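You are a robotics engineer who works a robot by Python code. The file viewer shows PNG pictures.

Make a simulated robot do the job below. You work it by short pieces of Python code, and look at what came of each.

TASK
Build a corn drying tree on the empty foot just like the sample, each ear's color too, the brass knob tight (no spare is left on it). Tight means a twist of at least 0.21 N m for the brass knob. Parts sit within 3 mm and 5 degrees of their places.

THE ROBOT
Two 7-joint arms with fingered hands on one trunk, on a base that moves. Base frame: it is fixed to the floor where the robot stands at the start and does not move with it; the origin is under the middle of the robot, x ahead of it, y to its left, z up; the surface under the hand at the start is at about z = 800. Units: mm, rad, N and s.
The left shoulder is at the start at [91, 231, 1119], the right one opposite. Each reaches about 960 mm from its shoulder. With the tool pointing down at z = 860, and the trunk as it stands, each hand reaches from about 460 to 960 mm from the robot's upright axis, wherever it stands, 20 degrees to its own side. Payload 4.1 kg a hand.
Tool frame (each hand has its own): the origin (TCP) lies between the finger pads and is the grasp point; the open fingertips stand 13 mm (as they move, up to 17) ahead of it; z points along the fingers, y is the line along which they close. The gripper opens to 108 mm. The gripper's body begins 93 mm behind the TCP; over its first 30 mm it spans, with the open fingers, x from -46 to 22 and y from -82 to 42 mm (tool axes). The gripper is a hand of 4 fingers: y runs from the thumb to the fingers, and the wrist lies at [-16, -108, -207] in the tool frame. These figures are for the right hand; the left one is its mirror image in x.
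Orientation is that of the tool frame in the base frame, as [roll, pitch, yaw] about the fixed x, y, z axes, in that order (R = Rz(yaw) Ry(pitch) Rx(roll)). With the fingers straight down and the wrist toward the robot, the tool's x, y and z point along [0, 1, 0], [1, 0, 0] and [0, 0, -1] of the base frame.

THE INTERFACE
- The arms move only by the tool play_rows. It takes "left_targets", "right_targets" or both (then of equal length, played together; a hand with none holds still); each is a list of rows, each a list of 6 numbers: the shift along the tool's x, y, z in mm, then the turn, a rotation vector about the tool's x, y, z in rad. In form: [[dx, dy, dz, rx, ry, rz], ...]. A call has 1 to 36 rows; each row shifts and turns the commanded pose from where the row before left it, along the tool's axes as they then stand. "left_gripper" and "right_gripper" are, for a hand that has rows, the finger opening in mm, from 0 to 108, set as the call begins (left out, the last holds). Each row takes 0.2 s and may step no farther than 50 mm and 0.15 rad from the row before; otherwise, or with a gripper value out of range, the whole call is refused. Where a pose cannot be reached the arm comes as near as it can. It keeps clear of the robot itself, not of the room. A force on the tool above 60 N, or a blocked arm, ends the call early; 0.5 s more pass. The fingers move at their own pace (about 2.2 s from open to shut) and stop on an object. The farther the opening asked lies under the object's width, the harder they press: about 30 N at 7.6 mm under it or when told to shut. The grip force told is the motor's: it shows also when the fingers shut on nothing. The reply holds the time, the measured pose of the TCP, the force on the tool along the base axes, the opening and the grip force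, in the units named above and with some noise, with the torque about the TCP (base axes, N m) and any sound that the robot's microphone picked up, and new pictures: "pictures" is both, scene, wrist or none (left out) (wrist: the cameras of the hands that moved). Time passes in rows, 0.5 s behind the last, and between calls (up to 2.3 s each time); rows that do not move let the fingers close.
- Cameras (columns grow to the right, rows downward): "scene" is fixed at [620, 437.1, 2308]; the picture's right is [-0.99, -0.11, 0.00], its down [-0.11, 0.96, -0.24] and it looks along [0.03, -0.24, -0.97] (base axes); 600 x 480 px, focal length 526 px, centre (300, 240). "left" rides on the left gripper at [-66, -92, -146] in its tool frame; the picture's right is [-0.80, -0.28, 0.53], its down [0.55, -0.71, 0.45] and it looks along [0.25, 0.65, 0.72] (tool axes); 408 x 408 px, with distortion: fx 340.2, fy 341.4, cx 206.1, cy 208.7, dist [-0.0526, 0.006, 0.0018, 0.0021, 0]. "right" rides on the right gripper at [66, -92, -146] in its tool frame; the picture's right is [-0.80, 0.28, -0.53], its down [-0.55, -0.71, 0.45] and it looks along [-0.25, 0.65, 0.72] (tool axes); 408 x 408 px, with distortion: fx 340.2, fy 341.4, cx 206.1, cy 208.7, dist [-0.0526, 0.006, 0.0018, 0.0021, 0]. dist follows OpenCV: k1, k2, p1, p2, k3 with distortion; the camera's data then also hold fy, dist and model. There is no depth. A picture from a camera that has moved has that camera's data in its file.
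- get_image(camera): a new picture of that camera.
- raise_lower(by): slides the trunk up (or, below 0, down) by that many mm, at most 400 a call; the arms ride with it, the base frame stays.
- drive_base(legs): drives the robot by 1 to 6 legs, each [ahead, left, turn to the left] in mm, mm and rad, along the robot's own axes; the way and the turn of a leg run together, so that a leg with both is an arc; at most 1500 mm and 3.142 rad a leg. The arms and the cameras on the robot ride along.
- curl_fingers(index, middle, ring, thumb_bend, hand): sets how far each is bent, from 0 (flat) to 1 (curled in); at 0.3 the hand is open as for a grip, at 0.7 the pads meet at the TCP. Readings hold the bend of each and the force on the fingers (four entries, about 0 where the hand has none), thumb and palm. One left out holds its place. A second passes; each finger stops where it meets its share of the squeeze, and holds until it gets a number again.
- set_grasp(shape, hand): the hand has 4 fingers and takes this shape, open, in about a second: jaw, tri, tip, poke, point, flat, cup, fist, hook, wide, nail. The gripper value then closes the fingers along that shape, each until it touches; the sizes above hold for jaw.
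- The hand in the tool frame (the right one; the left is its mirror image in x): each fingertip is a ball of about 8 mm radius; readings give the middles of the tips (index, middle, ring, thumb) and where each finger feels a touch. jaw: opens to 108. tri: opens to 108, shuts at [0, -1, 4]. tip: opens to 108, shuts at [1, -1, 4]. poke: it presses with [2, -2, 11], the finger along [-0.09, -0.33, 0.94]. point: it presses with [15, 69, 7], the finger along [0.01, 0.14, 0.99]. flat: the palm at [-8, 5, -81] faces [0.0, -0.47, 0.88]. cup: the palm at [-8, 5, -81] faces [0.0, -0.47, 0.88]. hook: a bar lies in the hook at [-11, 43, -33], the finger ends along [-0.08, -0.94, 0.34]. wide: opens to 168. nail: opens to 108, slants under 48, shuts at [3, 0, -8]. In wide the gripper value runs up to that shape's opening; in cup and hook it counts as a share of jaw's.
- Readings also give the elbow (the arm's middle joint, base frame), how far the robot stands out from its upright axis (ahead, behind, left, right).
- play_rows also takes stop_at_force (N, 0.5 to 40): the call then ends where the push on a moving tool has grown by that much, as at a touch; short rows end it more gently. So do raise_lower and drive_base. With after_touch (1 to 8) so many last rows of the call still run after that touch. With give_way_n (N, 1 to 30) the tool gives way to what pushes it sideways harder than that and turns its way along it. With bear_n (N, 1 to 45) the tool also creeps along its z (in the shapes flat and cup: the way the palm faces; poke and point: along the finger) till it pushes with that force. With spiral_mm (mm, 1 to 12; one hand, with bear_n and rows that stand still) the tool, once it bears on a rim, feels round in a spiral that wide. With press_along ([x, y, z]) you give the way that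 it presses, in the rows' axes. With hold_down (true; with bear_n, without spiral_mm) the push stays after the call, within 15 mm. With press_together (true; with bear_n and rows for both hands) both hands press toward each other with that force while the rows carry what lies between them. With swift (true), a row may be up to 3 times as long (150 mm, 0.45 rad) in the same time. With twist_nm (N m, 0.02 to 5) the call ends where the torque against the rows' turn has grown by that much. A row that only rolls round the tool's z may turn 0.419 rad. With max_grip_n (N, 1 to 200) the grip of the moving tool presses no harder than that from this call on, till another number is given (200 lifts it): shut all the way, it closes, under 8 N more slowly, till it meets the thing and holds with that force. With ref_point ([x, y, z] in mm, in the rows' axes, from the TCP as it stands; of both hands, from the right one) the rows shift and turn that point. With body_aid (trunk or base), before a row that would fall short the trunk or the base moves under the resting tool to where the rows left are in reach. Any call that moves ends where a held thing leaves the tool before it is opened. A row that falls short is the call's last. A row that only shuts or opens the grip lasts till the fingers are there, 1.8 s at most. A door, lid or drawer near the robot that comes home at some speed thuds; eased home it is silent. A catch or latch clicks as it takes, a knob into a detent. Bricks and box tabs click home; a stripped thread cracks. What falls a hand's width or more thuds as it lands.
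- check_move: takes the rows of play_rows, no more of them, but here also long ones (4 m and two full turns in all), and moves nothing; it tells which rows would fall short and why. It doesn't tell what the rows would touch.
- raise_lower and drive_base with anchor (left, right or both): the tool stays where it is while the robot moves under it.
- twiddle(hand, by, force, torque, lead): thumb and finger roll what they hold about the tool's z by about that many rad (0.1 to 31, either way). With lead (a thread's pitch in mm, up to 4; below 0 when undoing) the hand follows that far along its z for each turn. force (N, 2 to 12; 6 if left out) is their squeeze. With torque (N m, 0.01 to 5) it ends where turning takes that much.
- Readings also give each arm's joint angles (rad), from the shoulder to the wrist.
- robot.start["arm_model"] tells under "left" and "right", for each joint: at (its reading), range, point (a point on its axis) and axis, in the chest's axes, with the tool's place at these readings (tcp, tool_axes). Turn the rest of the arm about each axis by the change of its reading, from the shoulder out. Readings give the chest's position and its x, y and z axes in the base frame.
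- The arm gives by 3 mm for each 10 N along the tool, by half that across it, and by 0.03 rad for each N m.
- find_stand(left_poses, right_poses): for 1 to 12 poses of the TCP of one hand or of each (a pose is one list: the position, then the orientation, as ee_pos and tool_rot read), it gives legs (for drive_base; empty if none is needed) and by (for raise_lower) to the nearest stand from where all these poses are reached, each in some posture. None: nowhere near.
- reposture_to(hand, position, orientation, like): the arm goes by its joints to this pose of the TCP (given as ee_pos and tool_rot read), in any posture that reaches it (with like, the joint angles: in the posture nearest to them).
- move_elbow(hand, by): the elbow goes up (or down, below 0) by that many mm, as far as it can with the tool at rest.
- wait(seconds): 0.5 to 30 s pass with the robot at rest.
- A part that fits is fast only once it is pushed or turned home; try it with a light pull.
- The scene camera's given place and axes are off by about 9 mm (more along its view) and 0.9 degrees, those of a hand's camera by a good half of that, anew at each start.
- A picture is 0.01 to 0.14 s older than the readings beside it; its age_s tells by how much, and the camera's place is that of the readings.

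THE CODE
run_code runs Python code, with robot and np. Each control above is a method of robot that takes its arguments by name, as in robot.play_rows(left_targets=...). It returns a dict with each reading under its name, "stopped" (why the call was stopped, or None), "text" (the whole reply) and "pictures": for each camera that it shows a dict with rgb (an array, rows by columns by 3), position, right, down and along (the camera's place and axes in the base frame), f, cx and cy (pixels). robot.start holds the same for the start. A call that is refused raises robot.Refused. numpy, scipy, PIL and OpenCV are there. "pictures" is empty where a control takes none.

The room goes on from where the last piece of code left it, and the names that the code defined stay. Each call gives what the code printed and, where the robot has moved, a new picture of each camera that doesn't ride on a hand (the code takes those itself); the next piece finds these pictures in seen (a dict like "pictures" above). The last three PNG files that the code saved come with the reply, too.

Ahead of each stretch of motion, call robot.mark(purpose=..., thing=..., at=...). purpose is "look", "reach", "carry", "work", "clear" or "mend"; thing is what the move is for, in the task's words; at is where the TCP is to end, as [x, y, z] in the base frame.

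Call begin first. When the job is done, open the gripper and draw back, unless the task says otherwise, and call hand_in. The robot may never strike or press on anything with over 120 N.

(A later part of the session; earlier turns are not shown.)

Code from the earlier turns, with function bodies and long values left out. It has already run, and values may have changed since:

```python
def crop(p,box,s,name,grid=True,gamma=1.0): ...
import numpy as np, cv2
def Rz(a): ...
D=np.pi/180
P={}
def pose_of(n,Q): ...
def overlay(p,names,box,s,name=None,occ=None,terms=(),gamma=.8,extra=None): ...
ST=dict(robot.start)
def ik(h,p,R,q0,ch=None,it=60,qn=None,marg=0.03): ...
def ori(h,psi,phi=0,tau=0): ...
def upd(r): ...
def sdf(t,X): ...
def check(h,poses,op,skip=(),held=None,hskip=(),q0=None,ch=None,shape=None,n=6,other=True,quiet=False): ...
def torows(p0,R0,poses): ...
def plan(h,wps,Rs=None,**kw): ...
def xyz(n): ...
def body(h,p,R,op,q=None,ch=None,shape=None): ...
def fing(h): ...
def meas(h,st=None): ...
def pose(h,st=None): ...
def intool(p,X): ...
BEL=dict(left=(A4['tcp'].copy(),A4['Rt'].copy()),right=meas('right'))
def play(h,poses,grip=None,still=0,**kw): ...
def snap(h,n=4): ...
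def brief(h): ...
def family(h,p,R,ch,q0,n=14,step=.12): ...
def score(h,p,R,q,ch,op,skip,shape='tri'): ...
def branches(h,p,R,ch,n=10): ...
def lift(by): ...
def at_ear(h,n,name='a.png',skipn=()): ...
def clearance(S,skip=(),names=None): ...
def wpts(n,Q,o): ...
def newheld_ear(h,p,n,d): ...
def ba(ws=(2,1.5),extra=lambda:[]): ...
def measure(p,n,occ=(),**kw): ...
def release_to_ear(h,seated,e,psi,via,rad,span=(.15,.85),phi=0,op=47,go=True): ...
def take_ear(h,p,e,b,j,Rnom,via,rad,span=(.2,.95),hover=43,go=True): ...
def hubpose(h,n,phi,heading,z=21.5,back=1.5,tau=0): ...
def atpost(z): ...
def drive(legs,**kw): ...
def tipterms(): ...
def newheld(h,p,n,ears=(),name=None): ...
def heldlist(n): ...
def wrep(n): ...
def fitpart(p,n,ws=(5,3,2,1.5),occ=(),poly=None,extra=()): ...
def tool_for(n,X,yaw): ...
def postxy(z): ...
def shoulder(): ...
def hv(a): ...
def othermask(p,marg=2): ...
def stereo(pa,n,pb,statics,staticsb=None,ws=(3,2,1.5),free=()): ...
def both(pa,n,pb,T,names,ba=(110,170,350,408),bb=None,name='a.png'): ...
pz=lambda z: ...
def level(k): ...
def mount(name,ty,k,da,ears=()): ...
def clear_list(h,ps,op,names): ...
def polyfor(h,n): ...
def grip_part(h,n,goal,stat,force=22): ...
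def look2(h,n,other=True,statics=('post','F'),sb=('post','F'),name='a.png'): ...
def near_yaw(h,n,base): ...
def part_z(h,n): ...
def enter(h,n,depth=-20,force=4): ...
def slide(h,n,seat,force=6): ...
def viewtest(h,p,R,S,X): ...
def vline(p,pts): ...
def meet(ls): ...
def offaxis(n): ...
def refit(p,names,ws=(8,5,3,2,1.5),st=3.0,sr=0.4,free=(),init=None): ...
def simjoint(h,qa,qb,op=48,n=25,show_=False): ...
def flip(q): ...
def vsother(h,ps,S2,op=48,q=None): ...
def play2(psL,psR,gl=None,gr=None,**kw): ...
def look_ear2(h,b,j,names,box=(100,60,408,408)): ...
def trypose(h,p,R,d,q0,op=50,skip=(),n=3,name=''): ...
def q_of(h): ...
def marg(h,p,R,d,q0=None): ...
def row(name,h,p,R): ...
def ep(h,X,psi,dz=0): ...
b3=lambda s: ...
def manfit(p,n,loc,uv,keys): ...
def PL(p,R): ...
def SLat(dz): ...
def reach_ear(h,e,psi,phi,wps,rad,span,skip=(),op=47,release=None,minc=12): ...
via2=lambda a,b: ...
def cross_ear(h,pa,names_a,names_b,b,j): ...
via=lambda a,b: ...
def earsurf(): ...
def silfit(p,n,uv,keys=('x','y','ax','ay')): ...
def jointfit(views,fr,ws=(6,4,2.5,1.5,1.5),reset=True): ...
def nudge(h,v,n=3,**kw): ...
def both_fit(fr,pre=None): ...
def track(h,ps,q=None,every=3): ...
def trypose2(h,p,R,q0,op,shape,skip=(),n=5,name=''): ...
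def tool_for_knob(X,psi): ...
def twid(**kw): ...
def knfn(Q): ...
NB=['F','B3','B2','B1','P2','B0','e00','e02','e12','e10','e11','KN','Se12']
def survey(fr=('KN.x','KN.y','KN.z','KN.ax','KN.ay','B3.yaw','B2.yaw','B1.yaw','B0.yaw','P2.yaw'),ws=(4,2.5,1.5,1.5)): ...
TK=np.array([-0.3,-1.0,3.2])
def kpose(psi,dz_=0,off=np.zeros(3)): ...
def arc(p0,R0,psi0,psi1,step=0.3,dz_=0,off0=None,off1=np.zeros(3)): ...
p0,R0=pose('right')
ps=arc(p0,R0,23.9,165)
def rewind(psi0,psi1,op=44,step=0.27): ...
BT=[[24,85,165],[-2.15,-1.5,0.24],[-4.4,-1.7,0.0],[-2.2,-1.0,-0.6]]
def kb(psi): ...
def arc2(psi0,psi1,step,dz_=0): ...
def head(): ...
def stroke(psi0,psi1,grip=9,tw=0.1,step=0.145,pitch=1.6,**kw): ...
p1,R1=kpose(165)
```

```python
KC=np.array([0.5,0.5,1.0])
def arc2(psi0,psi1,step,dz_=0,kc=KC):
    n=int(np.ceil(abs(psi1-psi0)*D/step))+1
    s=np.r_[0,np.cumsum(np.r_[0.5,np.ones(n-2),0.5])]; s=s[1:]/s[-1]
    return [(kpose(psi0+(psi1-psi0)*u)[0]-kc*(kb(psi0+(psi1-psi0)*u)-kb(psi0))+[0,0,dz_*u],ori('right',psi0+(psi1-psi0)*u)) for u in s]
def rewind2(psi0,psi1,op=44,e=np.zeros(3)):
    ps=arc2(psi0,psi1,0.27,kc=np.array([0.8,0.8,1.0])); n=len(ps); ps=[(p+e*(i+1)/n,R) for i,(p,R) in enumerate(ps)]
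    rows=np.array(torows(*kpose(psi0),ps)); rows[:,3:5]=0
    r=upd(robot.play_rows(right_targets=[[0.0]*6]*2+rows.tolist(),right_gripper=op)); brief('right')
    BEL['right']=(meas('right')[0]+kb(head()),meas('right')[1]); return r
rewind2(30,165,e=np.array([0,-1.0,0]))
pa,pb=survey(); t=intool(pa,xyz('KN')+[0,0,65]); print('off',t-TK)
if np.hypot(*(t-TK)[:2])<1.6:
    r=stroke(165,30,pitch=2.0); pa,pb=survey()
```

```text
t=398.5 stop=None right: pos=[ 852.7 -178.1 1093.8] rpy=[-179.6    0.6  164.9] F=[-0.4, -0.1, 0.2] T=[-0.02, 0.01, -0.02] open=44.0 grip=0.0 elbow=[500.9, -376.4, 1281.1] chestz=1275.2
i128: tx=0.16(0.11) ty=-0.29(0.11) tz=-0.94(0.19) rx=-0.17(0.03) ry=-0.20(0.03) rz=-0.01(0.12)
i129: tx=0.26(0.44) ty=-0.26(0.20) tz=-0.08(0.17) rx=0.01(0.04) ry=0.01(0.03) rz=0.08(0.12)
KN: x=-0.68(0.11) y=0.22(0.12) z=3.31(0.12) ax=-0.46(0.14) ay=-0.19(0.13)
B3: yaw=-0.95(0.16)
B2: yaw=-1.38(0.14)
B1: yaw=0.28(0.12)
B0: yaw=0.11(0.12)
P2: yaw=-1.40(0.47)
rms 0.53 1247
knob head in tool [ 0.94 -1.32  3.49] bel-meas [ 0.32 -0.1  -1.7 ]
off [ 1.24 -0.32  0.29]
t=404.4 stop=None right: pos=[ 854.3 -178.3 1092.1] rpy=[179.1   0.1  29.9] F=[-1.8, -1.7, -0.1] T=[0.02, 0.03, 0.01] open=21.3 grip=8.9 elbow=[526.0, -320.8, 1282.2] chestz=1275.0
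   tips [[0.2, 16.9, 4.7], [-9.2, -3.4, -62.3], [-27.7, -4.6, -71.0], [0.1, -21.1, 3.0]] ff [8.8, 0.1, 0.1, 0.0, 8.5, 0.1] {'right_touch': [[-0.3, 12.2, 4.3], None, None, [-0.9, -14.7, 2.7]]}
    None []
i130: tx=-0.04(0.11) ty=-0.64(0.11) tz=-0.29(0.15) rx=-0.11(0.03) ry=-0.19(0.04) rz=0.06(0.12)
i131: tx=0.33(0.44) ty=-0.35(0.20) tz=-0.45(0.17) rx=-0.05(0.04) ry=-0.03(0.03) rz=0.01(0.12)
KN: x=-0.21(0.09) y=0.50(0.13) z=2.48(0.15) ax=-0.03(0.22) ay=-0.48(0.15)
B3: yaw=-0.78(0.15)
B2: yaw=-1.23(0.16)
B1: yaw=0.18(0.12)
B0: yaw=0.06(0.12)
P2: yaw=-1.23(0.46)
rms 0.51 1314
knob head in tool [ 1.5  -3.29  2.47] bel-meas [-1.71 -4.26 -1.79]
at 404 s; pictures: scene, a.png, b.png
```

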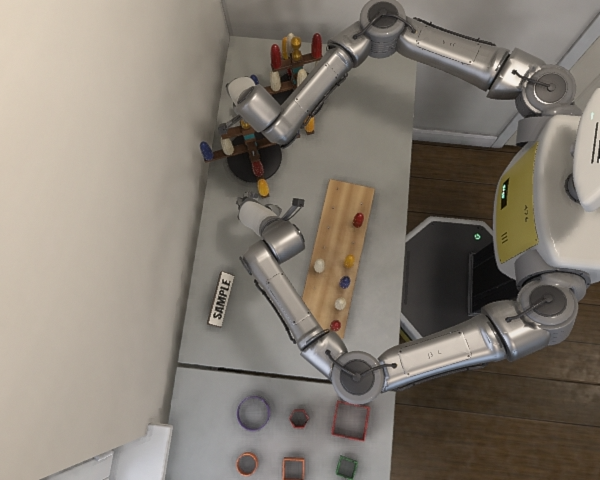

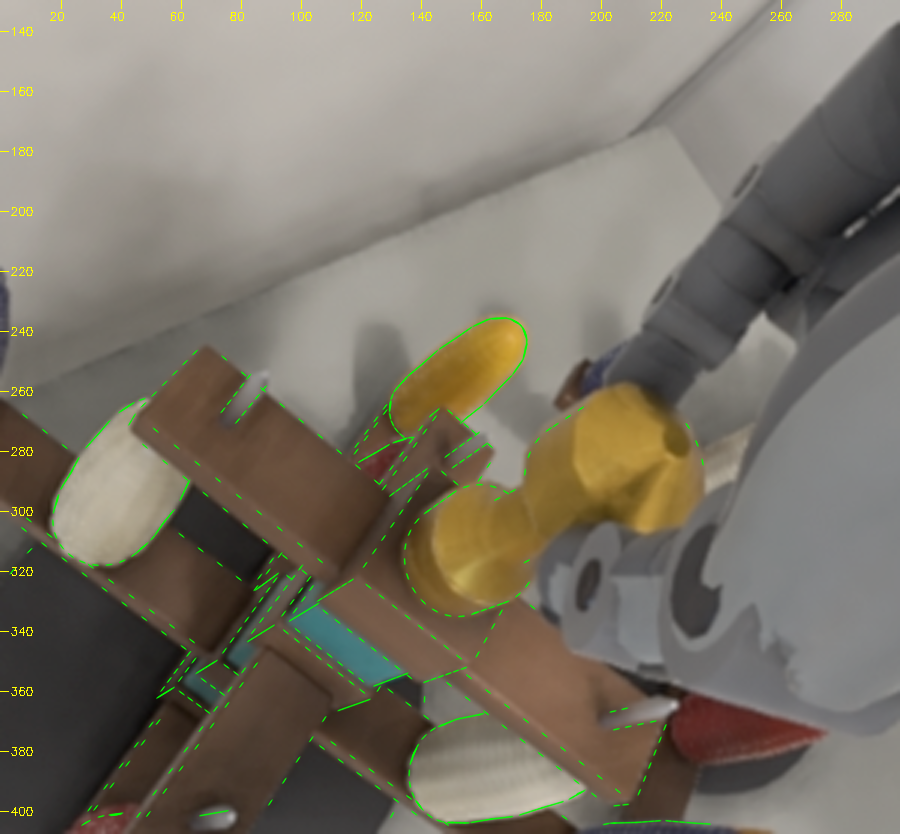

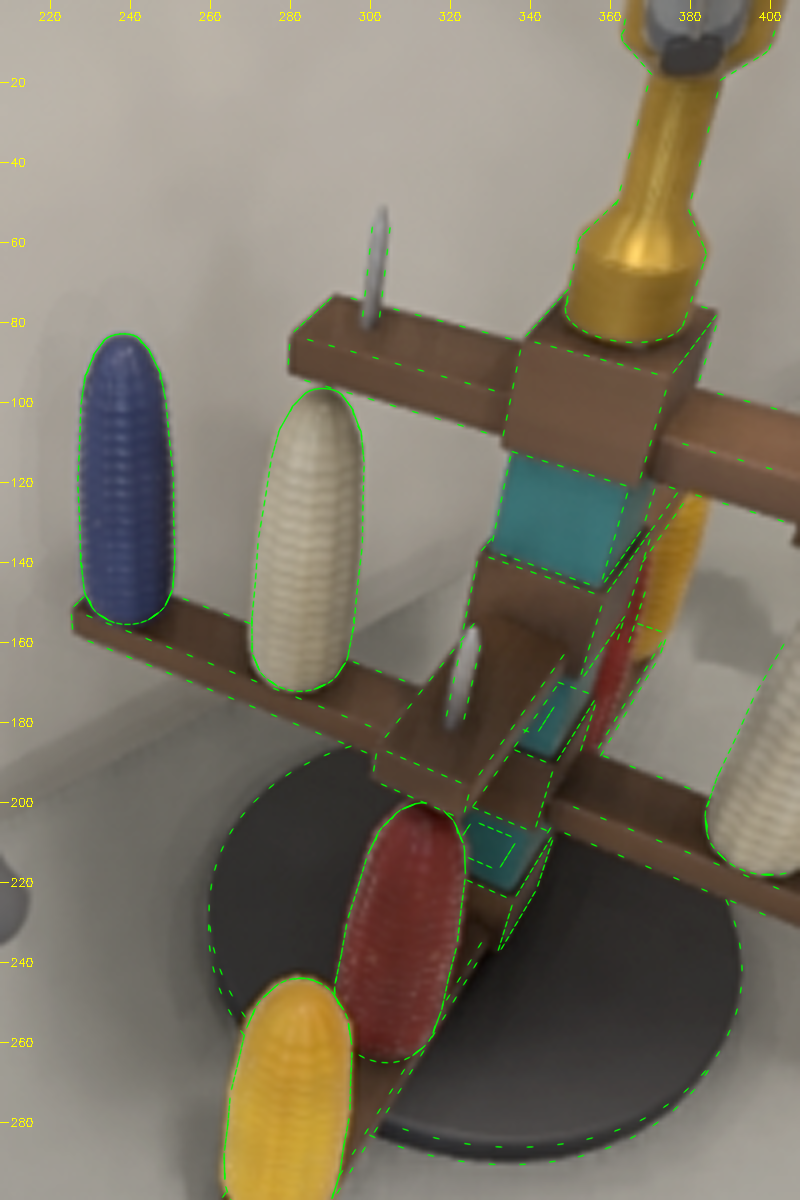

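```python
import io,contextlib
def qsurvey():
    with contextlib.redirect_stdout(io.StringIO()): pa,pb=survey()
    t=intool(pa,xyz('KN')+[0,0,65]); print('   KN z %.2f'%P['KN.z'],'B3 %.1f B2 %.1f B1 %.1f B0 %.1f'%tuple(P[b_+'.yaw'] for b_ in('B3','B2','B1','B0')),'off',t-TK); return t-TK
KC=np.array([0.1,0.35,1.0]); cur=30; corr=np.zeros(3)
def cycle():
    global cur,corr
    rewind2(cur,170,e=corr+[0,-0.3,0]); t=qsurvey(); corr=pose('right')[1]@t
    if np.hypot(*t[:2])>2.0: nudge('right',corr,n=2); corr=np.zeros(3)
    else: corr=corr*0.6
    ps=arc2(170,28,0.145,dz_=-1.1*142/360,kc=KC)
    r=upd(robot.play_rows(right_targets=[[0.0]*6]*4+list(torows(*kpose(170),ps)),right_gripper=0,max_grip_n=9,twist_nm=0.1)); brief('right')
    cur=28 if not r['stopped'] else head(); BEL['right']=(meas('right')[0]+kb(head()),meas('right')[1]); print('   ff',ST['right_finger forces'],r['stopped']); qsurvey()
    return r
for k in range(3):
    r=cycle()
    if r['stopped'] or np.hypot(*ST['right_ft_force'][:2])>5: break
```

```text
t=408.5 stop=None right: pos=[ 851.  -179.9 1091.6] rpy=[-179.7    0.3  170.1] F=[-0.8, 0.0, 0.6] T=[-0.03, -0.01, -0.03] open=42.4 grip=0.0 elbow=[507.2, -367.5, 1284.3] chestz=1274.5
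   KN z 2.33 B3 -0.9 B2 -1.5 B1 0.2 B0 0.1 off [0.74 1.2  0.05]
t=414.6 stop=None right: pos=[ 852.5 -179.5 1092.7] rpy=[179.4   0.2  27.8] F=[1.8, 2.3, -1.5] T=[0.03, 0.02, 0.03] open=21.9 grip=9.1 elbow=[529.2, -321.4, 1285.3] chestz=1276.9
   ff [8.2, 0.0, 0.0, 0.0, 9.6, 0.0] None
   KN z 1.81 B3 -0.8 B2 -1.3 B1 0.1 B0 0.1 off [ 2.59 -1.58 -1.05]
t=419.0 stop=None right: pos=[ 851.  -181.7 1090.4] rpy=[-179.5    0.3  170. ] F=[0.7, -0.5, -0.3] T=[-0.05, 0.04, 0.01] open=41.5 grip=0.1 elbow=[507.5, -366.3, 1287.0] chestz=1275.3
   KN z 2.00 B3 -0.9 B2 -1.5 B1 0.2 B0 0.0 off [-0.35  2.52 -1.32]
t=419.9 stop=None right: pos=[ 850.5 -178.4 1092.6] rpy=[-179.4    0.3  169.9] F=[-0.6, 0.5, -0.7] T=[-0.01, -0.01, -0.03] open=41.5 grip=0.1 elbow=[506.9, -367.2, 1288.2] chestz=1275.3
   moved [-0.5  3.3  2.2] asked [0.77 2.44 1.3 ]
t=425.7 stop=None right: pos=[ 853.7 -177.5 1092.8] rpy=[179.3  -0.2  28.1] F=[7.3, 1.0, 0.1] T=[0.03, -0.06, 0.05] open=20.1 grip=9.1 elbow=[526.7, -321.6, 1300.5] chestz=1279.3
   ff [11.7, 0.1, 0.1, 0.1, 8.6, 0.0] None
   KN z 1.56 B3 -0.8 B2 -1.3 B1 0.1 B0 0.1 off [ 1.46 -0.56 -0.08]
at 426 s; pictures: scene, a.png, b.png
```

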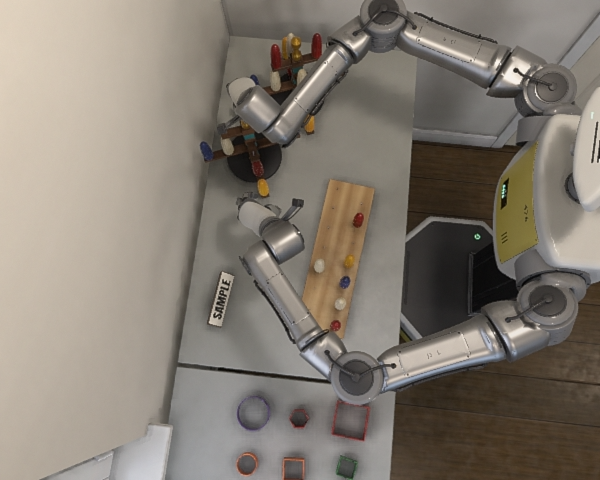

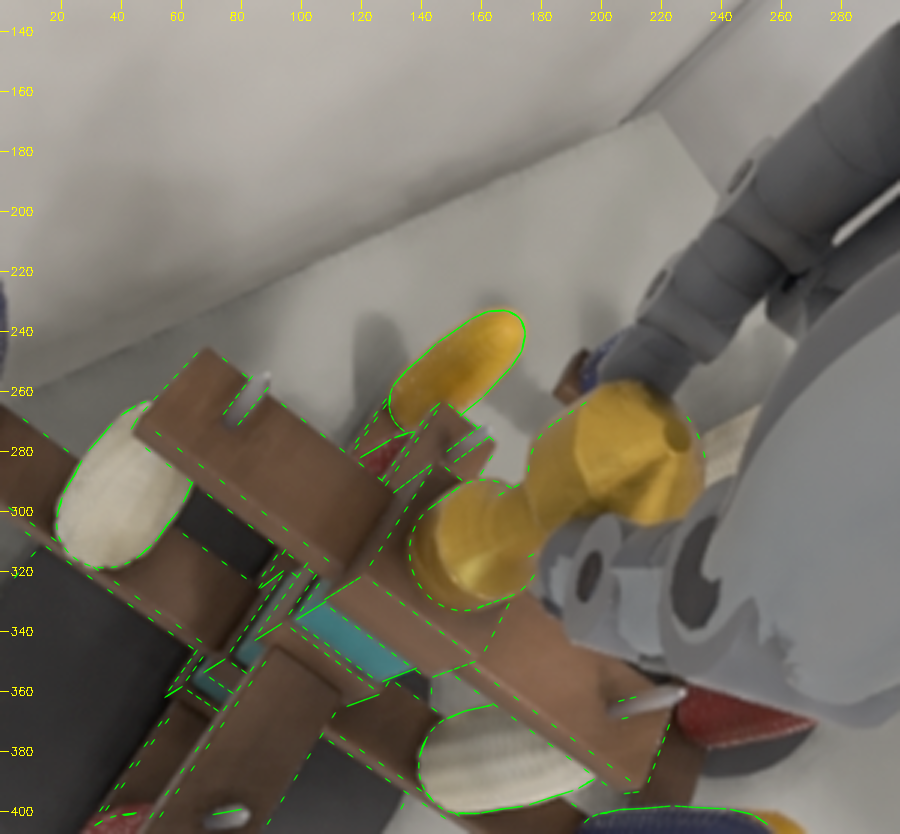

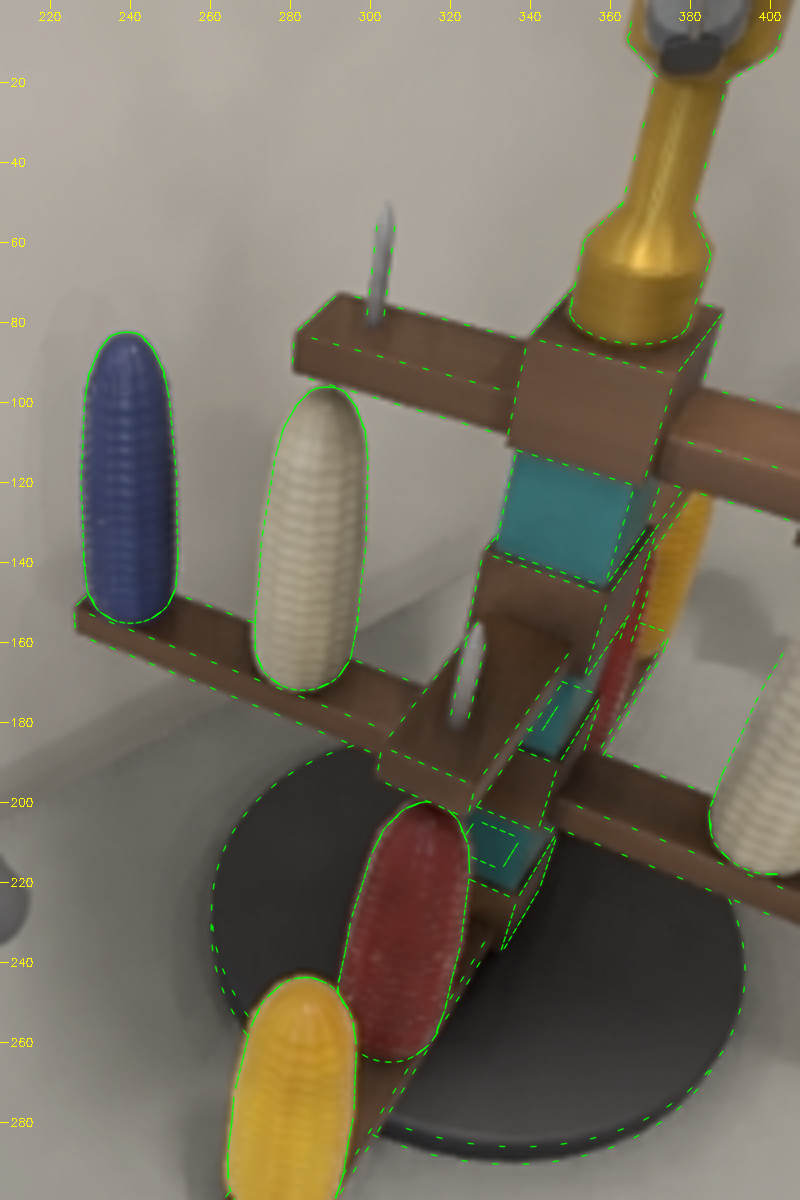

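```python
COMP=np.array([2.9,2.2,1.4])
def turnrows(psi0,psi1,t0,t1,step,dzk=0):
    n=int(np.ceil(abs(psi1-psi0)*D/step))+1
    s=np.r_[0,np.cumsum(np.r_[0.5,np.ones(n-2),0.5])]; s=s/s[-1]; ps=[]
    for u in s:
        R=ori('right',psi0+(psi1-psi0)*u); ps.append((-R@(t0*(1-u)+t1*u)+COMP*(psi0-psi1)/142*u+[0,0,dzk*u],R))
    rows=np.array(torows(*ps[0],ps[1:])); rows[:,3:5]=0; return rows.tolist()
def cycle(a=170,b=28,grip=9,tw=0.1,step=0.145):
    global cur,tk
    F_=np.array(ST['right_ft_force']); t0=tk+pose('right')[1].T@np.r_[F_[:2]*0.35,0]
    r=upd(robot.play_rows(right_targets=[[0.0]*6]*2+turnrows(cur,a,t0,TK+[0.7,-0.3,0],0.27),right_gripper=44)); brief('right')
    cur=a; BEL['right']=(meas('right')[0]+kb(head()),meas('right')[1]); tk=qsurvey()+TK
    if np.hypot(*(tk-TK)[:2])>3: print('off centre'); return None
    r=upd(robot.play_rows(right_targets=[[0.0]*6]*4+turnrows(a,b,tk,tk,step,-1.1*(a-b)/360),right_gripper=0,max_grip_n=grip,twist_nm=tw)); brief('right')
    cur=b if not r['stopped'] else head(); BEL['right']=(meas('right')[0]+kb(head()),meas('right')[1]); print('   ff',ST['right_finger forces'],r['stopped']); tk=qsurvey()+TK
    return r
tk=TK+np.array([1.46,-0.56,-0.08])
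for k in range(2):
    r=cycle()
    if r is None or r['stopped'] or np.hypot(*ST['right_ft_force'][:2])>5: break
```

```text
t=431.0 stop=None right: pos=[ 853.6 -177.3 1092.4] rpy=[-179.8    0.3  169.7] F=[0.8, -0.1, 0.1] T=[0.01, -0.05, 0.03] open=45.6 grip=0.1 elbow=[506.6, -364.2, 1293.3] chestz=1278.5
   KN z 1.93 B3 -0.9 B2 -1.4 B1 0.2 B0 0.1 off [ 1.88 -1.11  0.84]
t=437.5 stop=None right: pos=[ 853.4 -179.5 1093.4] rpy=[179.1   0.2  27.9] F=[0.0, -1.0, -0.8] T=[0.03, -0.01, 0.0] open=20.6 grip=9.2 elbow=[531.5, -318.0, 1313.3] chestz=1279.3
   ff [8.0, 0.0, 0.1, 0.0, 7.9, 0.0] None
   KN z 1.10 B3 -0.7 B2 -1.3 B1 0.1 B0 0.0 off [ 2.31 -1.98  0.51]
t=441.7 stop=None right: pos=[ 850.  -178.9 1091.7] rpy=[-179.9    0.5  170. ] F=[-0.7, -0.5, 0.1] T=[0.0, 0.0, 0.01] open=43.3 grip=0.0 elbow=[506.0, -366.9, 1299.5] chestz=1281.5
   KN z 1.17 B3 -0.8 B2 -1.5 B1 0.1 B0 0.0 off [-1.36 -0.56  1.35]
t=447.8 stop=None right: pos=[ 858.1 -178.6 1092.1] rpy=[179.2   0.   27.5] F=[-3.6, -1.6, -0.4] T=[-0.06, -0.04, -0.02] open=20.4 grip=9.4 elbow=[525.9, -315.1, 1321.9] chestz=1279.0
   ff [7.7, 0.1, 0.1, 0.1, 7.3, 0.0] None
   KN z 0.86 B3 -0.8 B2 -1.4 B1 0.1 B0 0.0 off [-1.2  -2.31  0.8 ]
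at 448 s; pictures: scene, a.png, b.png
```

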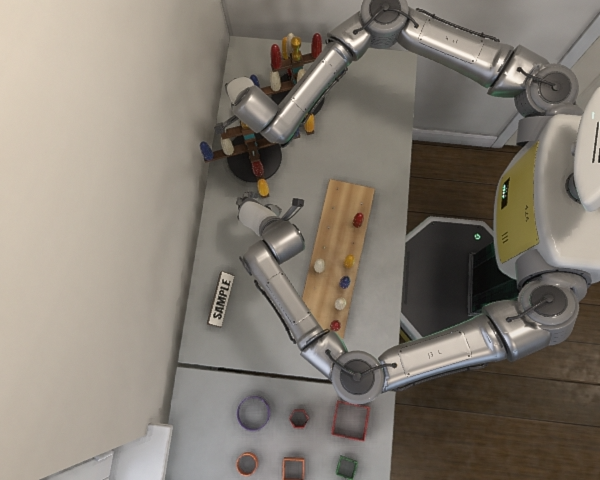

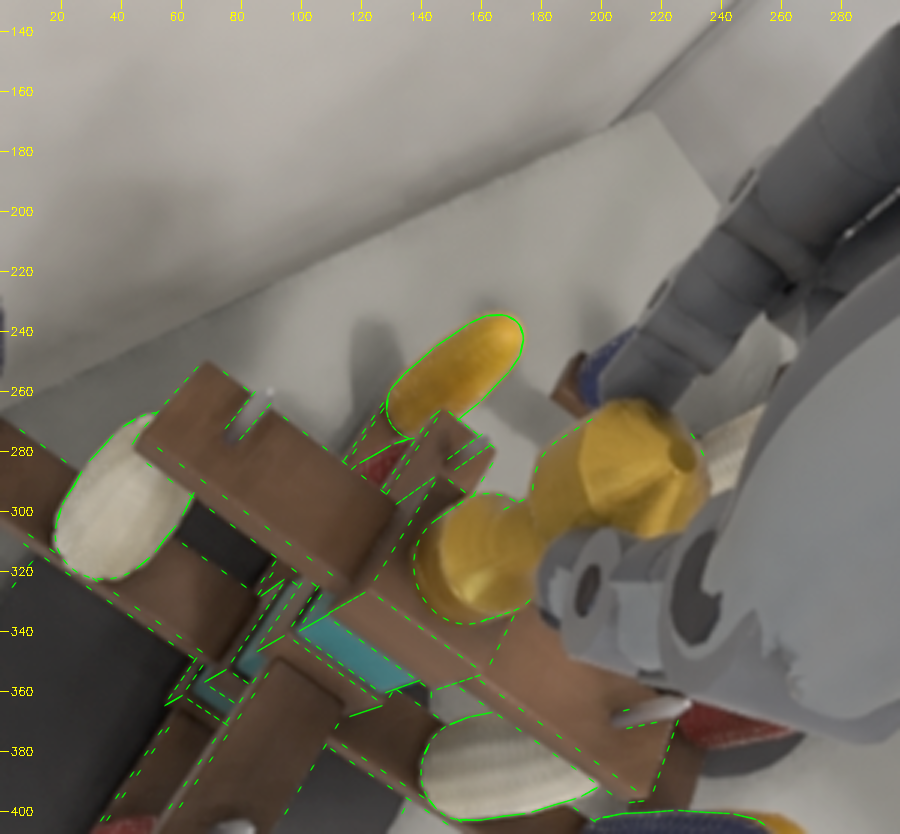

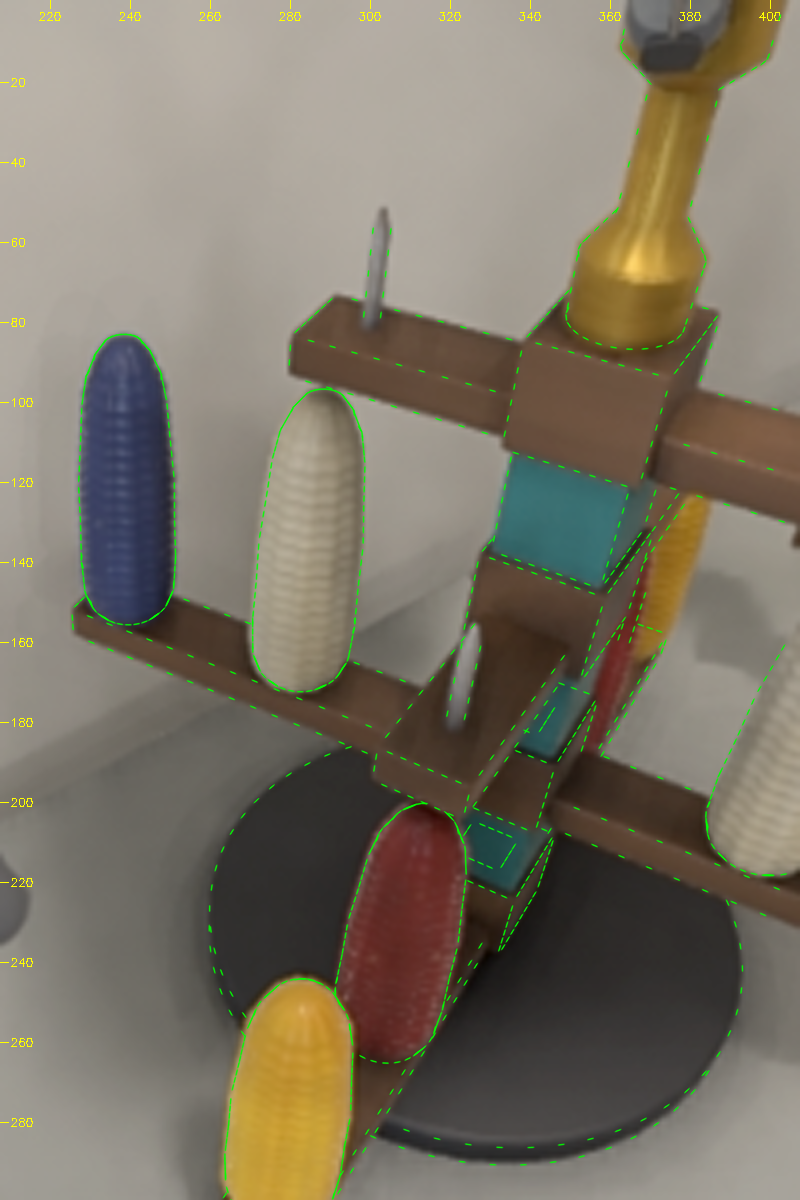

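```python
COMP=np.array([2.3,1.9,1.0])
for k in range(3):
    tk=0.5*(tk+TK+[0.7,-1.0,0])
    r=cycle()
    if r is None or r['stopped'] or np.hypot(*ST['right_ft_force'][:2])>5 or abs(ST['right_wrist_torque'][2])>0.09: break
print(r['text'][-500:] if r else None)
```

```text
t=451.9 stop=None right: pos=[ 854.  -177.2 1093.1] rpy=[-179.7    0.2  169.9] F=[-0.2, -1.3, 0.1] T=[0.01, 0.03, -0.01] open=44.5 grip=0.0 elbow=[512.8, -365.2, 1304.8] chestz=1279.1
   KN z 0.91 B3 -0.9 B2 -1.4 B1 0.2 B0 0.1 off [ 1.71 -2.06  2.09]
t=458.0 stop=None right: pos=[ 853.7 -181.3 1092.2] rpy=[179.5   0.1  27.6] F=[-2.9, 1.5, -0.3] T=[0.01, 0.0, 0.04] open=21.5 grip=8.8 elbow=[525.9, -321.5, 1336.6] chestz=1280.4
   ff [6.4, 0.0, 0.0, 0.0, 8.8, 0.0] None
   KN z 0.09 B3 -0.8 B2 -1.3 B1 0.1 B0 -0.0 off [ 3.49 -2.42  1.18]
t=462.1 stop=None right: pos=[ 851.9 -178.2 1091.7] rpy=[-179.7    0.3  170.1] F=[-0.5, 0.3, -0.1] T=[-0.02, 0.01, -0.01] open=43.5 grip=0.0 elbow=[505.5, -364.2, 1309.0] chestz=1275.7
   KN z 0.43 B3 -0.8 B2 -1.4 B1 0.2 B0 0.1 off [ 0.24 -1.49 -0.3 ]
t=468.1 stop=None right: pos=[ 855.2 -180.7 1090.4] rpy=[179.6   0.2  27.9] F=[1.2, 0.6, 0.6] T=[0.07, 0.03, 0.06] open=22.3 grip=9.4 elbow=[527.6, -316.0, 1349.9] chestz=1276.8
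   ff [9.0, 0.1, 0.0, 0.1, 8.8, 0.1] None
   KN z 0.10 B3 -2.6 B2 -1.8 B1 -0.1 B0 0.0 off [ 1.92 -2.56 -1.41]
t=472.2 stop=None right: pos=[ 853.  -179.  1088.9] rpy=[-179.7    0.2  170.2] F=[-0.5, -1.1, 0.2] T=[0.0, -0.03, 0.01] open=43.3 grip=0.1 elbow=[507.5, -364.8, 1315.1] chestz=1275.3
   KN z 0.03 B3 -2.8 B2 -2.2 B1 -0.1 B0 0.0 off [ 1.54 -0.27 -0.82]
t=476.3 stop=stopped in row 11 (right hand): the torque grew by the amoun right: pos=[ 853.  -178.9 1089.3] rpy=[-179.9    0.3  122.8] F=[1.4, 2.9, -0.4] T=[0.02, 0.05, 0.02] open=21.9 grip=9.3 elbow=[467.4, -411.1, 1368.8] chestz=1276.9
   ff [10.3, 0.0, 0.0, 0.1, 7.4, 0.0] stopped in row 11 (right hand): the torque grew by the amount asked; the commanded pose is now the measured one
   KN z 0.02 B3 -3.7 B2 -2.6 B1 -0.2 B0 -0.2 off [1.67 0.41 1.58]
-1.607, 1.583, 1.557, -0.688, 0.339]
right_elbow: [467.4, -411.1, 1368.8]
right joints allow a turn about the tool's z of: [2.618, -1.047]
trunk travel left (down, up): [-782.0, 158.0]
robot x, y, heading: [75.1, 50.5, 0.006]
stands out: [833.0, 289.0, 467.0, 548.0]
chest position: [84.0, 51.0, 1276.9]
chest axes: [[1.0, 0.0012, -0.0057], [-0.0012, 1.0, 0.0005], [0.0057, -0.0005, 1.0]]
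stopped in row 11 (right hand): the torque grew by the amount asked; the commanded pose is now the measured one
at 476 s; pictures: scene, a.png, b.png
```

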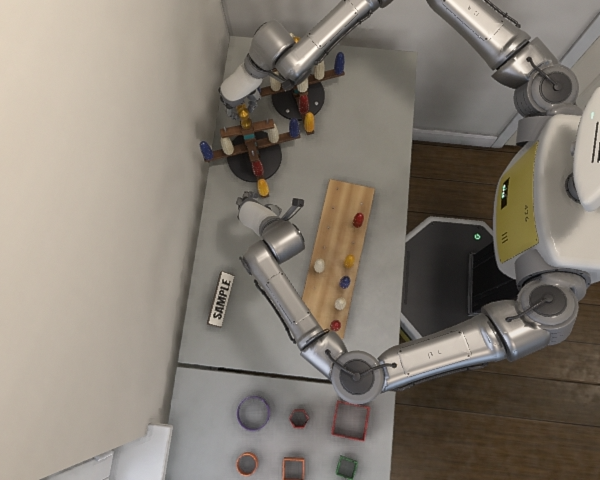

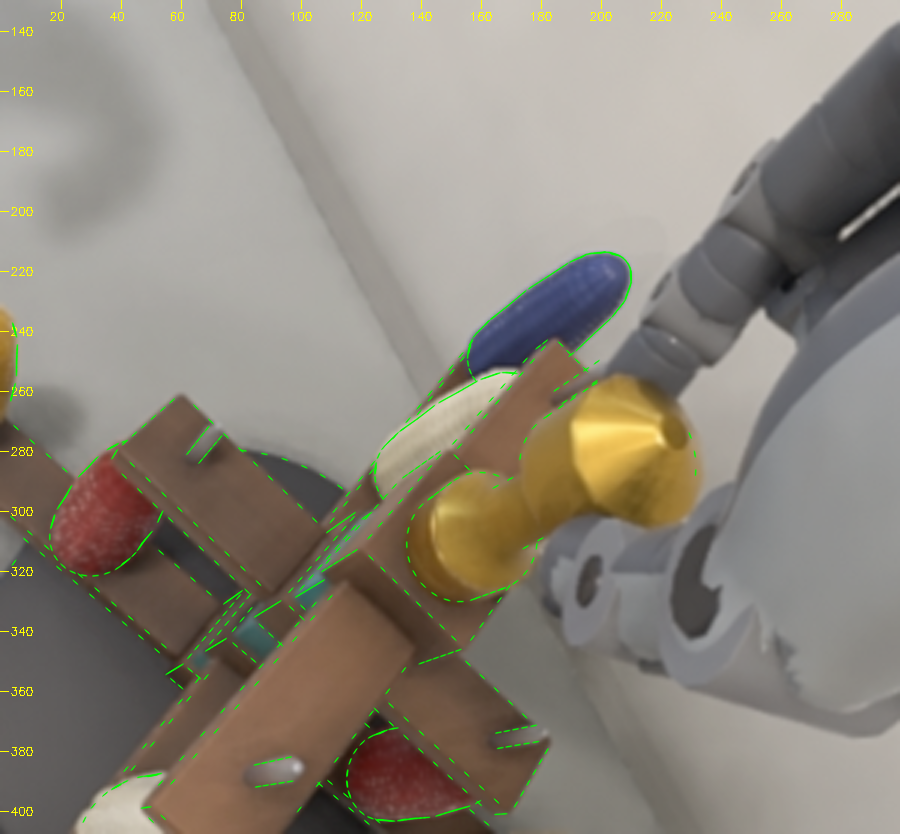

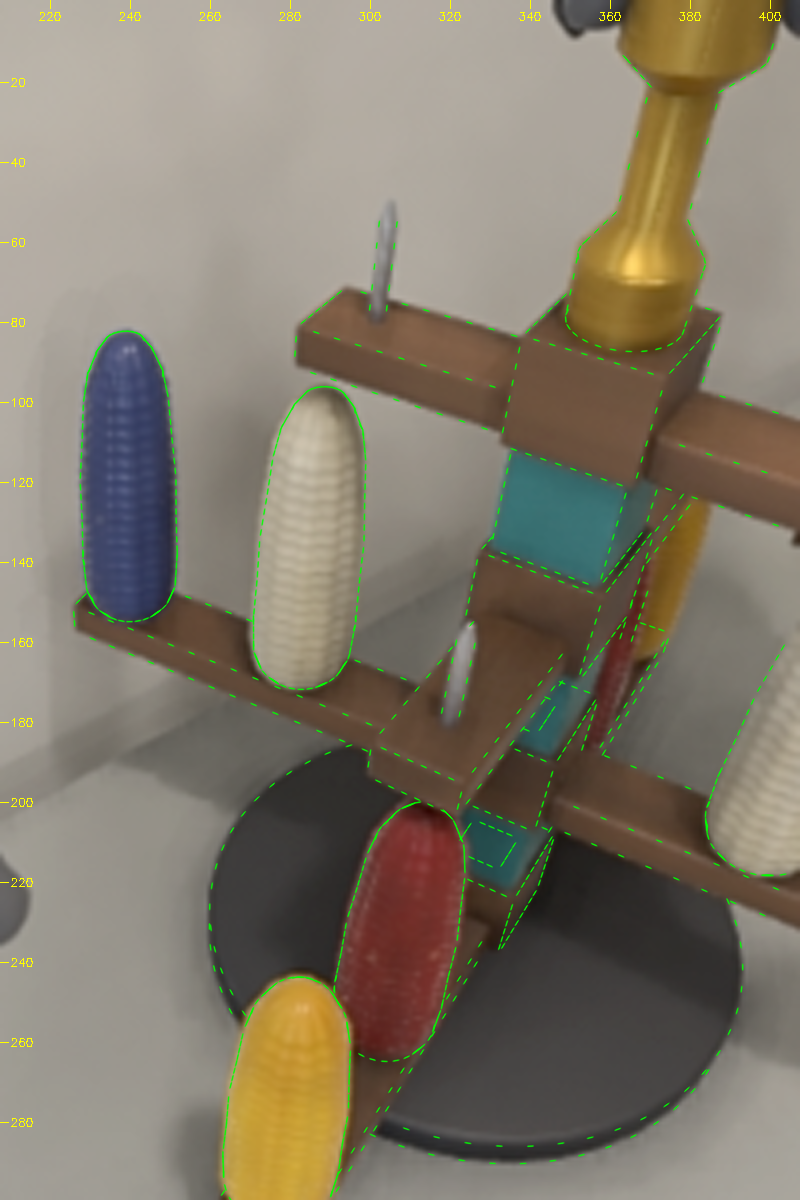

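```python
def tipat(yaw,gap,rad=64): 
    a=21.4+yaw; return postxy(998.5)+rad*hv(a+180)+(11.87+8+gap)*hv(a+90)
OPL=24; TIP=np.array([-9.7,OPL/2+8,4.2])
SR,_=body('right',*pose('right'),22,np.array(ST['right_joint angles']))
ql=np.array(ST['left_joint angles'])
for psi in (-69,-85,-100):
    for phi in (35,45,55):
        R=ori('left',psi,phi); p=tipat(0,0)-R@TIP
        q=trypose2('left',p,R,ql,OPL,'tri',n=4,name='%d %d'%(psi,phi))
        S,nf=body('left',p,R,OPL,q); out=[]
        for hd in (123,90,60,28):
            pr,Rr=kpose(hd); qr=ik('right',pr,Rr,np.array(ST['right_joint angles']),it=100)[0]; S2,_=body('right',pr,Rr,24,qr)
            out.append(round((np.linalg.norm(S[:,None,:3]-S2[None,:,:3],axis=2)-S[:,None,3]-S2[None,:,3]).min()))
        t,Rb=pose_of('B3',P); d_=sdf('short',(S[:,:3]-t)@(Rz(21.4*D)))-S[:,3]; o=np.argsort(d_)[:5]
        print('      vs right',out,'bar',[(round(d_[i],1),((S[i,:3]-p)@R).round().astype(int).tolist()) for i in o],viewtest('left',p,R,S2,xyz('KN')))
```

```text
-69 35 err 0.1 marg 0.27 [ 1.4  0.2 -1.2  1.3 -2.6  1.2 -1.1] [ 541.  228. 1209.] [('B3', -4, [-9, 20, 4]), ('e11', 15, [-9, 20, 4]), ('e13', 27, [1, -20, 3]), ('P2', 30, [-10, 38, -9])]
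      vs right [53, 25, -13, 8] bar [(np.float64(-0.2), [-9, 20, 4]), (np.float64(1.8), [-10, 26, 0]), (np.float64(3.8), [-9, 33, -4]), (np.float64(6.7), [-10, 38, -9]), (np.float64(12.0), [-10, 41, -15])] (array([209., 139.]), 234, 43)
-69 45 err 0.0 marg 0.08 [ 1.2  0.2 -1.1  1.4 -2.8  1.1 -1. ] [ 532.  255. 1165.] [('B3', -4, [-9, 20, 4]), ('e11', 15, [-9, 20, 4]), ('e13', 26, [1, -20, 3]), ('P2', 30, [-10, 38, -9])]
      vs right [61, 50, 25, 32] bar [(np.float64(-0.2), [-9, 20, 4]), (np.float64(2.3), [-9, 26, 0]), (np.float64(4.8), [-10, 33, -4]), (np.float64(8.0), [-10, 38, -9]), (np.float64(13.5), [-10, 41, -15])] (array([214., 143.]), 237, 44)
-69 55 err 0.0 marg 0.03 [ 1.4  0.2 -1.5  1.4 -2.8  0.9 -0.5] [ 549.  253. 1230.] [('B3', -4, [-10, 20, 4]), ('e11', 15, [-10, 20, 4]), ('e13', 24, [1, -20, 3]), ('P2', 30, [-10, 38, -9])]
      vs right [68, 62, 46, 61] bar [(np.float64(-0.2), [-10, 20, 4]), (np.float64(2.7), [-10, 26, 0]), (np.float64(5.7), [-10, 33, -4]), (np.float64(9.2), [-10, 38, -9]), (np.float64(13.4), [10, 20, 4])] (array([218., 147.]), 240, 46)
-85 35 err 0.0 marg 0.46 [ 1.4  0.3 -1.3  1.2 -2.4  0.9 -1.4] [ 547.  264. 1218.] [('B3', -4, [-9, 20, 4]), ('e11', 15, [-9, 20, 4]), ('KN', 22, [-11, 47, -29]), ('post', 26, [-11, 47, -29])]
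      vs right [46, 38, 22, -6] bar [(np.float64(-0.2), [-9, 20, 4]), (np.float64(-0.1), [-10, 26, 0]), (np.float64(0.1), [-9, 33, -4]), (np.float64(1.8), [-10, 38, -9]), (np.float64(6.9), [-10, 41, -15])] (array([182., 141.]), 232, 40)
-85 45 err 0.1 marg 0.34 [ 1.3  0.3 -1.2  1.3 -2.5  0.8 -1.3] [ 538.  290. 1179.] [('B3', -4, [-9, 20, 4]), ('e11', 15, [-9, 20, 4]), ('KN', 24, [-11, 47, -29]), ('P2', 26, [10, 41, -15])]
      vs right [54, 47, 44, 31] bar [(np.float64(-0.2), [-9, 20, 4]), (np.float64(0.4), [-10, 26, 0]), (np.float64(1.1), [-10, 33, -4]), (np.float64(2.8), [-10, 38, -9]), (np.float64(7.7), [-10, 41, -15])] (array([187., 140.]), 233, 41)
-85 55 err 0.1 marg 0.23 [ 1.1  0.3 -1.1  1.3 -2.6  0.7 -1.3] [ 519.  307. 1132.] [('B3', -4, [-10, 20, 4]), ('e11', 15, [-10, 20, 4]), ('P2', 25, [10, 41, -15]), ('KN', 27, [-11, 47, -29])]
      vs right [61, 55, 52, 53] bar [(np.float64(-0.2), [-10, 20, 4]), (np.float64(0.9), [-10, 26, 0]), (np.float64(1.9), [-10, 33, -4]), (np.float64(3.8), [-10, 38, -9]), (np.float64(8.6), [-10, 41, -15])] (array([192., 141.]), 235, 43)
-100 35 err 0.0 marg 0.71 [ 1.4  0.3 -1.3  1.1 -2.   0.6 -1.9] [ 548.  281. 1219.] [('B3', -7, [-9, 33, -4]), ('e11', 15, [-9, 20, 4]), ('KN', 16, [-11, 47, -29]), ('P2', 19, [10, 41, -15])]
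      vs right [38, 30, 26, 29] bar [(np.float64(-3.4), [-9, 33, -4]), (np.float64(-2.3), [-10, 38, -9]), (np.float64(-1.8), [-10, 26, 0]), (np.float64(-0.2), [-9, 20, 4]), (np.float64(3.0), [-10, 41, -15])] (array([157., 147.]), 228, 38)
-100 45 err 0.1 marg 0.73 [ 1.3  0.3 -1.2  1.1 -2.   0.5 -1.9] [ 540.  301. 1187.] [('B3', -6, [-10, 33, -4]), ('e11', 15, [-9, 20, 4]), ('KN', 16, [-11, 47, -29]), ('P2', 17, [10, 41, -15])]
      vs right [47, 40, 35, 36] bar [(np.float64(-2.5), [-10, 33, -4]), (np.float64(-2.1), [-10, 38, -9]), (np.float64(-1.4), [-10, 26, 0]), (np.float64(-0.2), [-9, 20, 4]), (np.float64(2.6), [-10, 41, -15])] (array([163., 143.]), 227, 39)
-100 55 err 0.1 marg 0.73 [ 1.2  0.3 -1.2  1.1 -1.8  0.3 -2.1] [ 526.  313. 1148.] [('B3', -5, [-10, 33, -4]), ('e11', 15, [-10, 20, 4]), ('P2', 16, [9, 44, -22]), ('KN', 17, [-11, 47, -29])]
      vs right [55, 49, 45, 44] bar [(np.float64(-1.8), [-10, 33, -4]), (np.float64(-1.6), [-10, 38, -9]), (np.float64(-1.0), [-10, 26, 0]), (np.float64(-0.2), [-10, 20, 4]), (np.float64(2.5), [-10, 41, -15])] (array([169., 139.]), 227, 41)
at 476 s; pictures: none, as the robot has not moved
```

```python
RLp=ori('left',-78,50); ph=tipat(P['B3.yaw'],12)-RLp@TIP
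pl=snap('left',5); othermask(pl); T=refit(pl,NB,ws=(3,2,1.5),st=2)
ps=plan('left',[ph+45*hv(111.4)+[0,0,10],ph],RLp,rad=35,span=(0,0.7),v=32,acc=8)
q,w,me=check('left',ps,OPL,n=7); track('left',ps)
if w[0][1][0]>8 and me<1:
    robot.mark(purpose='reach',thing='short bar',at=(tipat(P['B3.yaw'],0)-RLp@TIP).round().tolist())
    play('left',ps,grip=OPL); fing('left'); print(ST['left_joint angles'])
    NL=['F','B3','B2','B1','P2','e10','e12','KN','e01','e03','e11']
    pl=snap('left',6); othermask(pl); T=refit(pl,NL); overlay(pl,NL,(0,0,408,408),2,'a.png',terms=T)
    tipw=pose('left')[0]+pose('left')[1]@np.array(ST['left_fingertips'][0]); d_=tipw-tipat(P['B3.yaw'],0)
    print('tip rel contact: gap %.1f along %.1f z %.1f'%(d_@hv(111.4),d_@hv(21.4),d_[2]),pose('left')[0]-meas('left')[0])
    pr=snap('right',5); crop(pr,(0,208,250,408),4,'b.png')
```

```text
i160: tx=0.03(0.12) ty=-0.14(0.14) tz=-0.31(0.16) rx=0.05(0.04) ry=0.03(0.03) rz=0.08(0.03)
rms 0.52 813
11 rows, ikerr 0.1, q_end [ 1.1  0.3 -1.1  1.4 -2.7  0.9 -1.1], elbow [ 524.  304. 1143.] | B3:12@10fing, e11:28@10fing, B2:33@10fing, P2:34@10fing, KN:40@10fing, post:41@10fing, e13:43@10fing
     0 [ 775.   29. 1015.] [ 1.27  0.74 -1.27  1.39 -1.77  0.65 -2.29] [ 516.  446. 1239.] 0.0
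     3 [ 764.  -24. 1011.] [ 1.26  0.67 -1.25  1.49 -2.14  0.66 -1.74] [ 524.  423. 1225.] 0.0
     6 [ 749.  -99. 1005.] [ 1.11  0.47 -1.08  1.61 -2.68  0.9  -1.16] [ 518.  370. 1151.] 0.0
     9 [ 759. -159.  995.] [ 1.14  0.31 -1.08  1.45 -2.74  0.89 -1.14] [ 524.  309. 1142.] 0.0
     10 [ 760. -164.  994.] [ 1.15  0.3  -1.08  1.43 -2.74  0.89 -1.14] [ 524.  304. 1143.] 0.0
t=479.8 stop=None left: pos=[ 760.3 -162.7  994.9] rpy=[180.   50.  101.6] F=[-1.2, -0.5, -0.2] T=[-0.02, 0.0, -0.01] open=24.7 grip=0.0 elbow=[520.3, 301.6, 1140.2] chestz=1276.4
   err [0.01 0.83 1.13] [ 0.04 -0.01 -0.39] mean F None
   tips [[-8.7, 18.8, 3.8], [9.8, 20.1, 4.5], [26.6, -7.7, -58.8], [0.9, -21.2, 2.8]] ff [0.0, 0.0, 0.0, 0.1, 0.0, 0.0] {'right_touch': [[0.9, 13.1, 5.6], None, None, [-1.4, -14.3, 2.9]]}
[1.134, 0.298, -1.061, 1.424, -2.731, 0.881, -1.171]
i161: tx=0.02(0.10) ty=0.07(0.06) tz=0.48(0.07) rx=0.01(0.02) ry=0.23(0.03) rz=-0.25(0.02)
rms 0.52 495
tip rel contact: gap 12.8 along -0.3 z 0.3 [ 0.06 -0.96 -0.22]
at 480 s; pictures: scene, a.png, b.png
```

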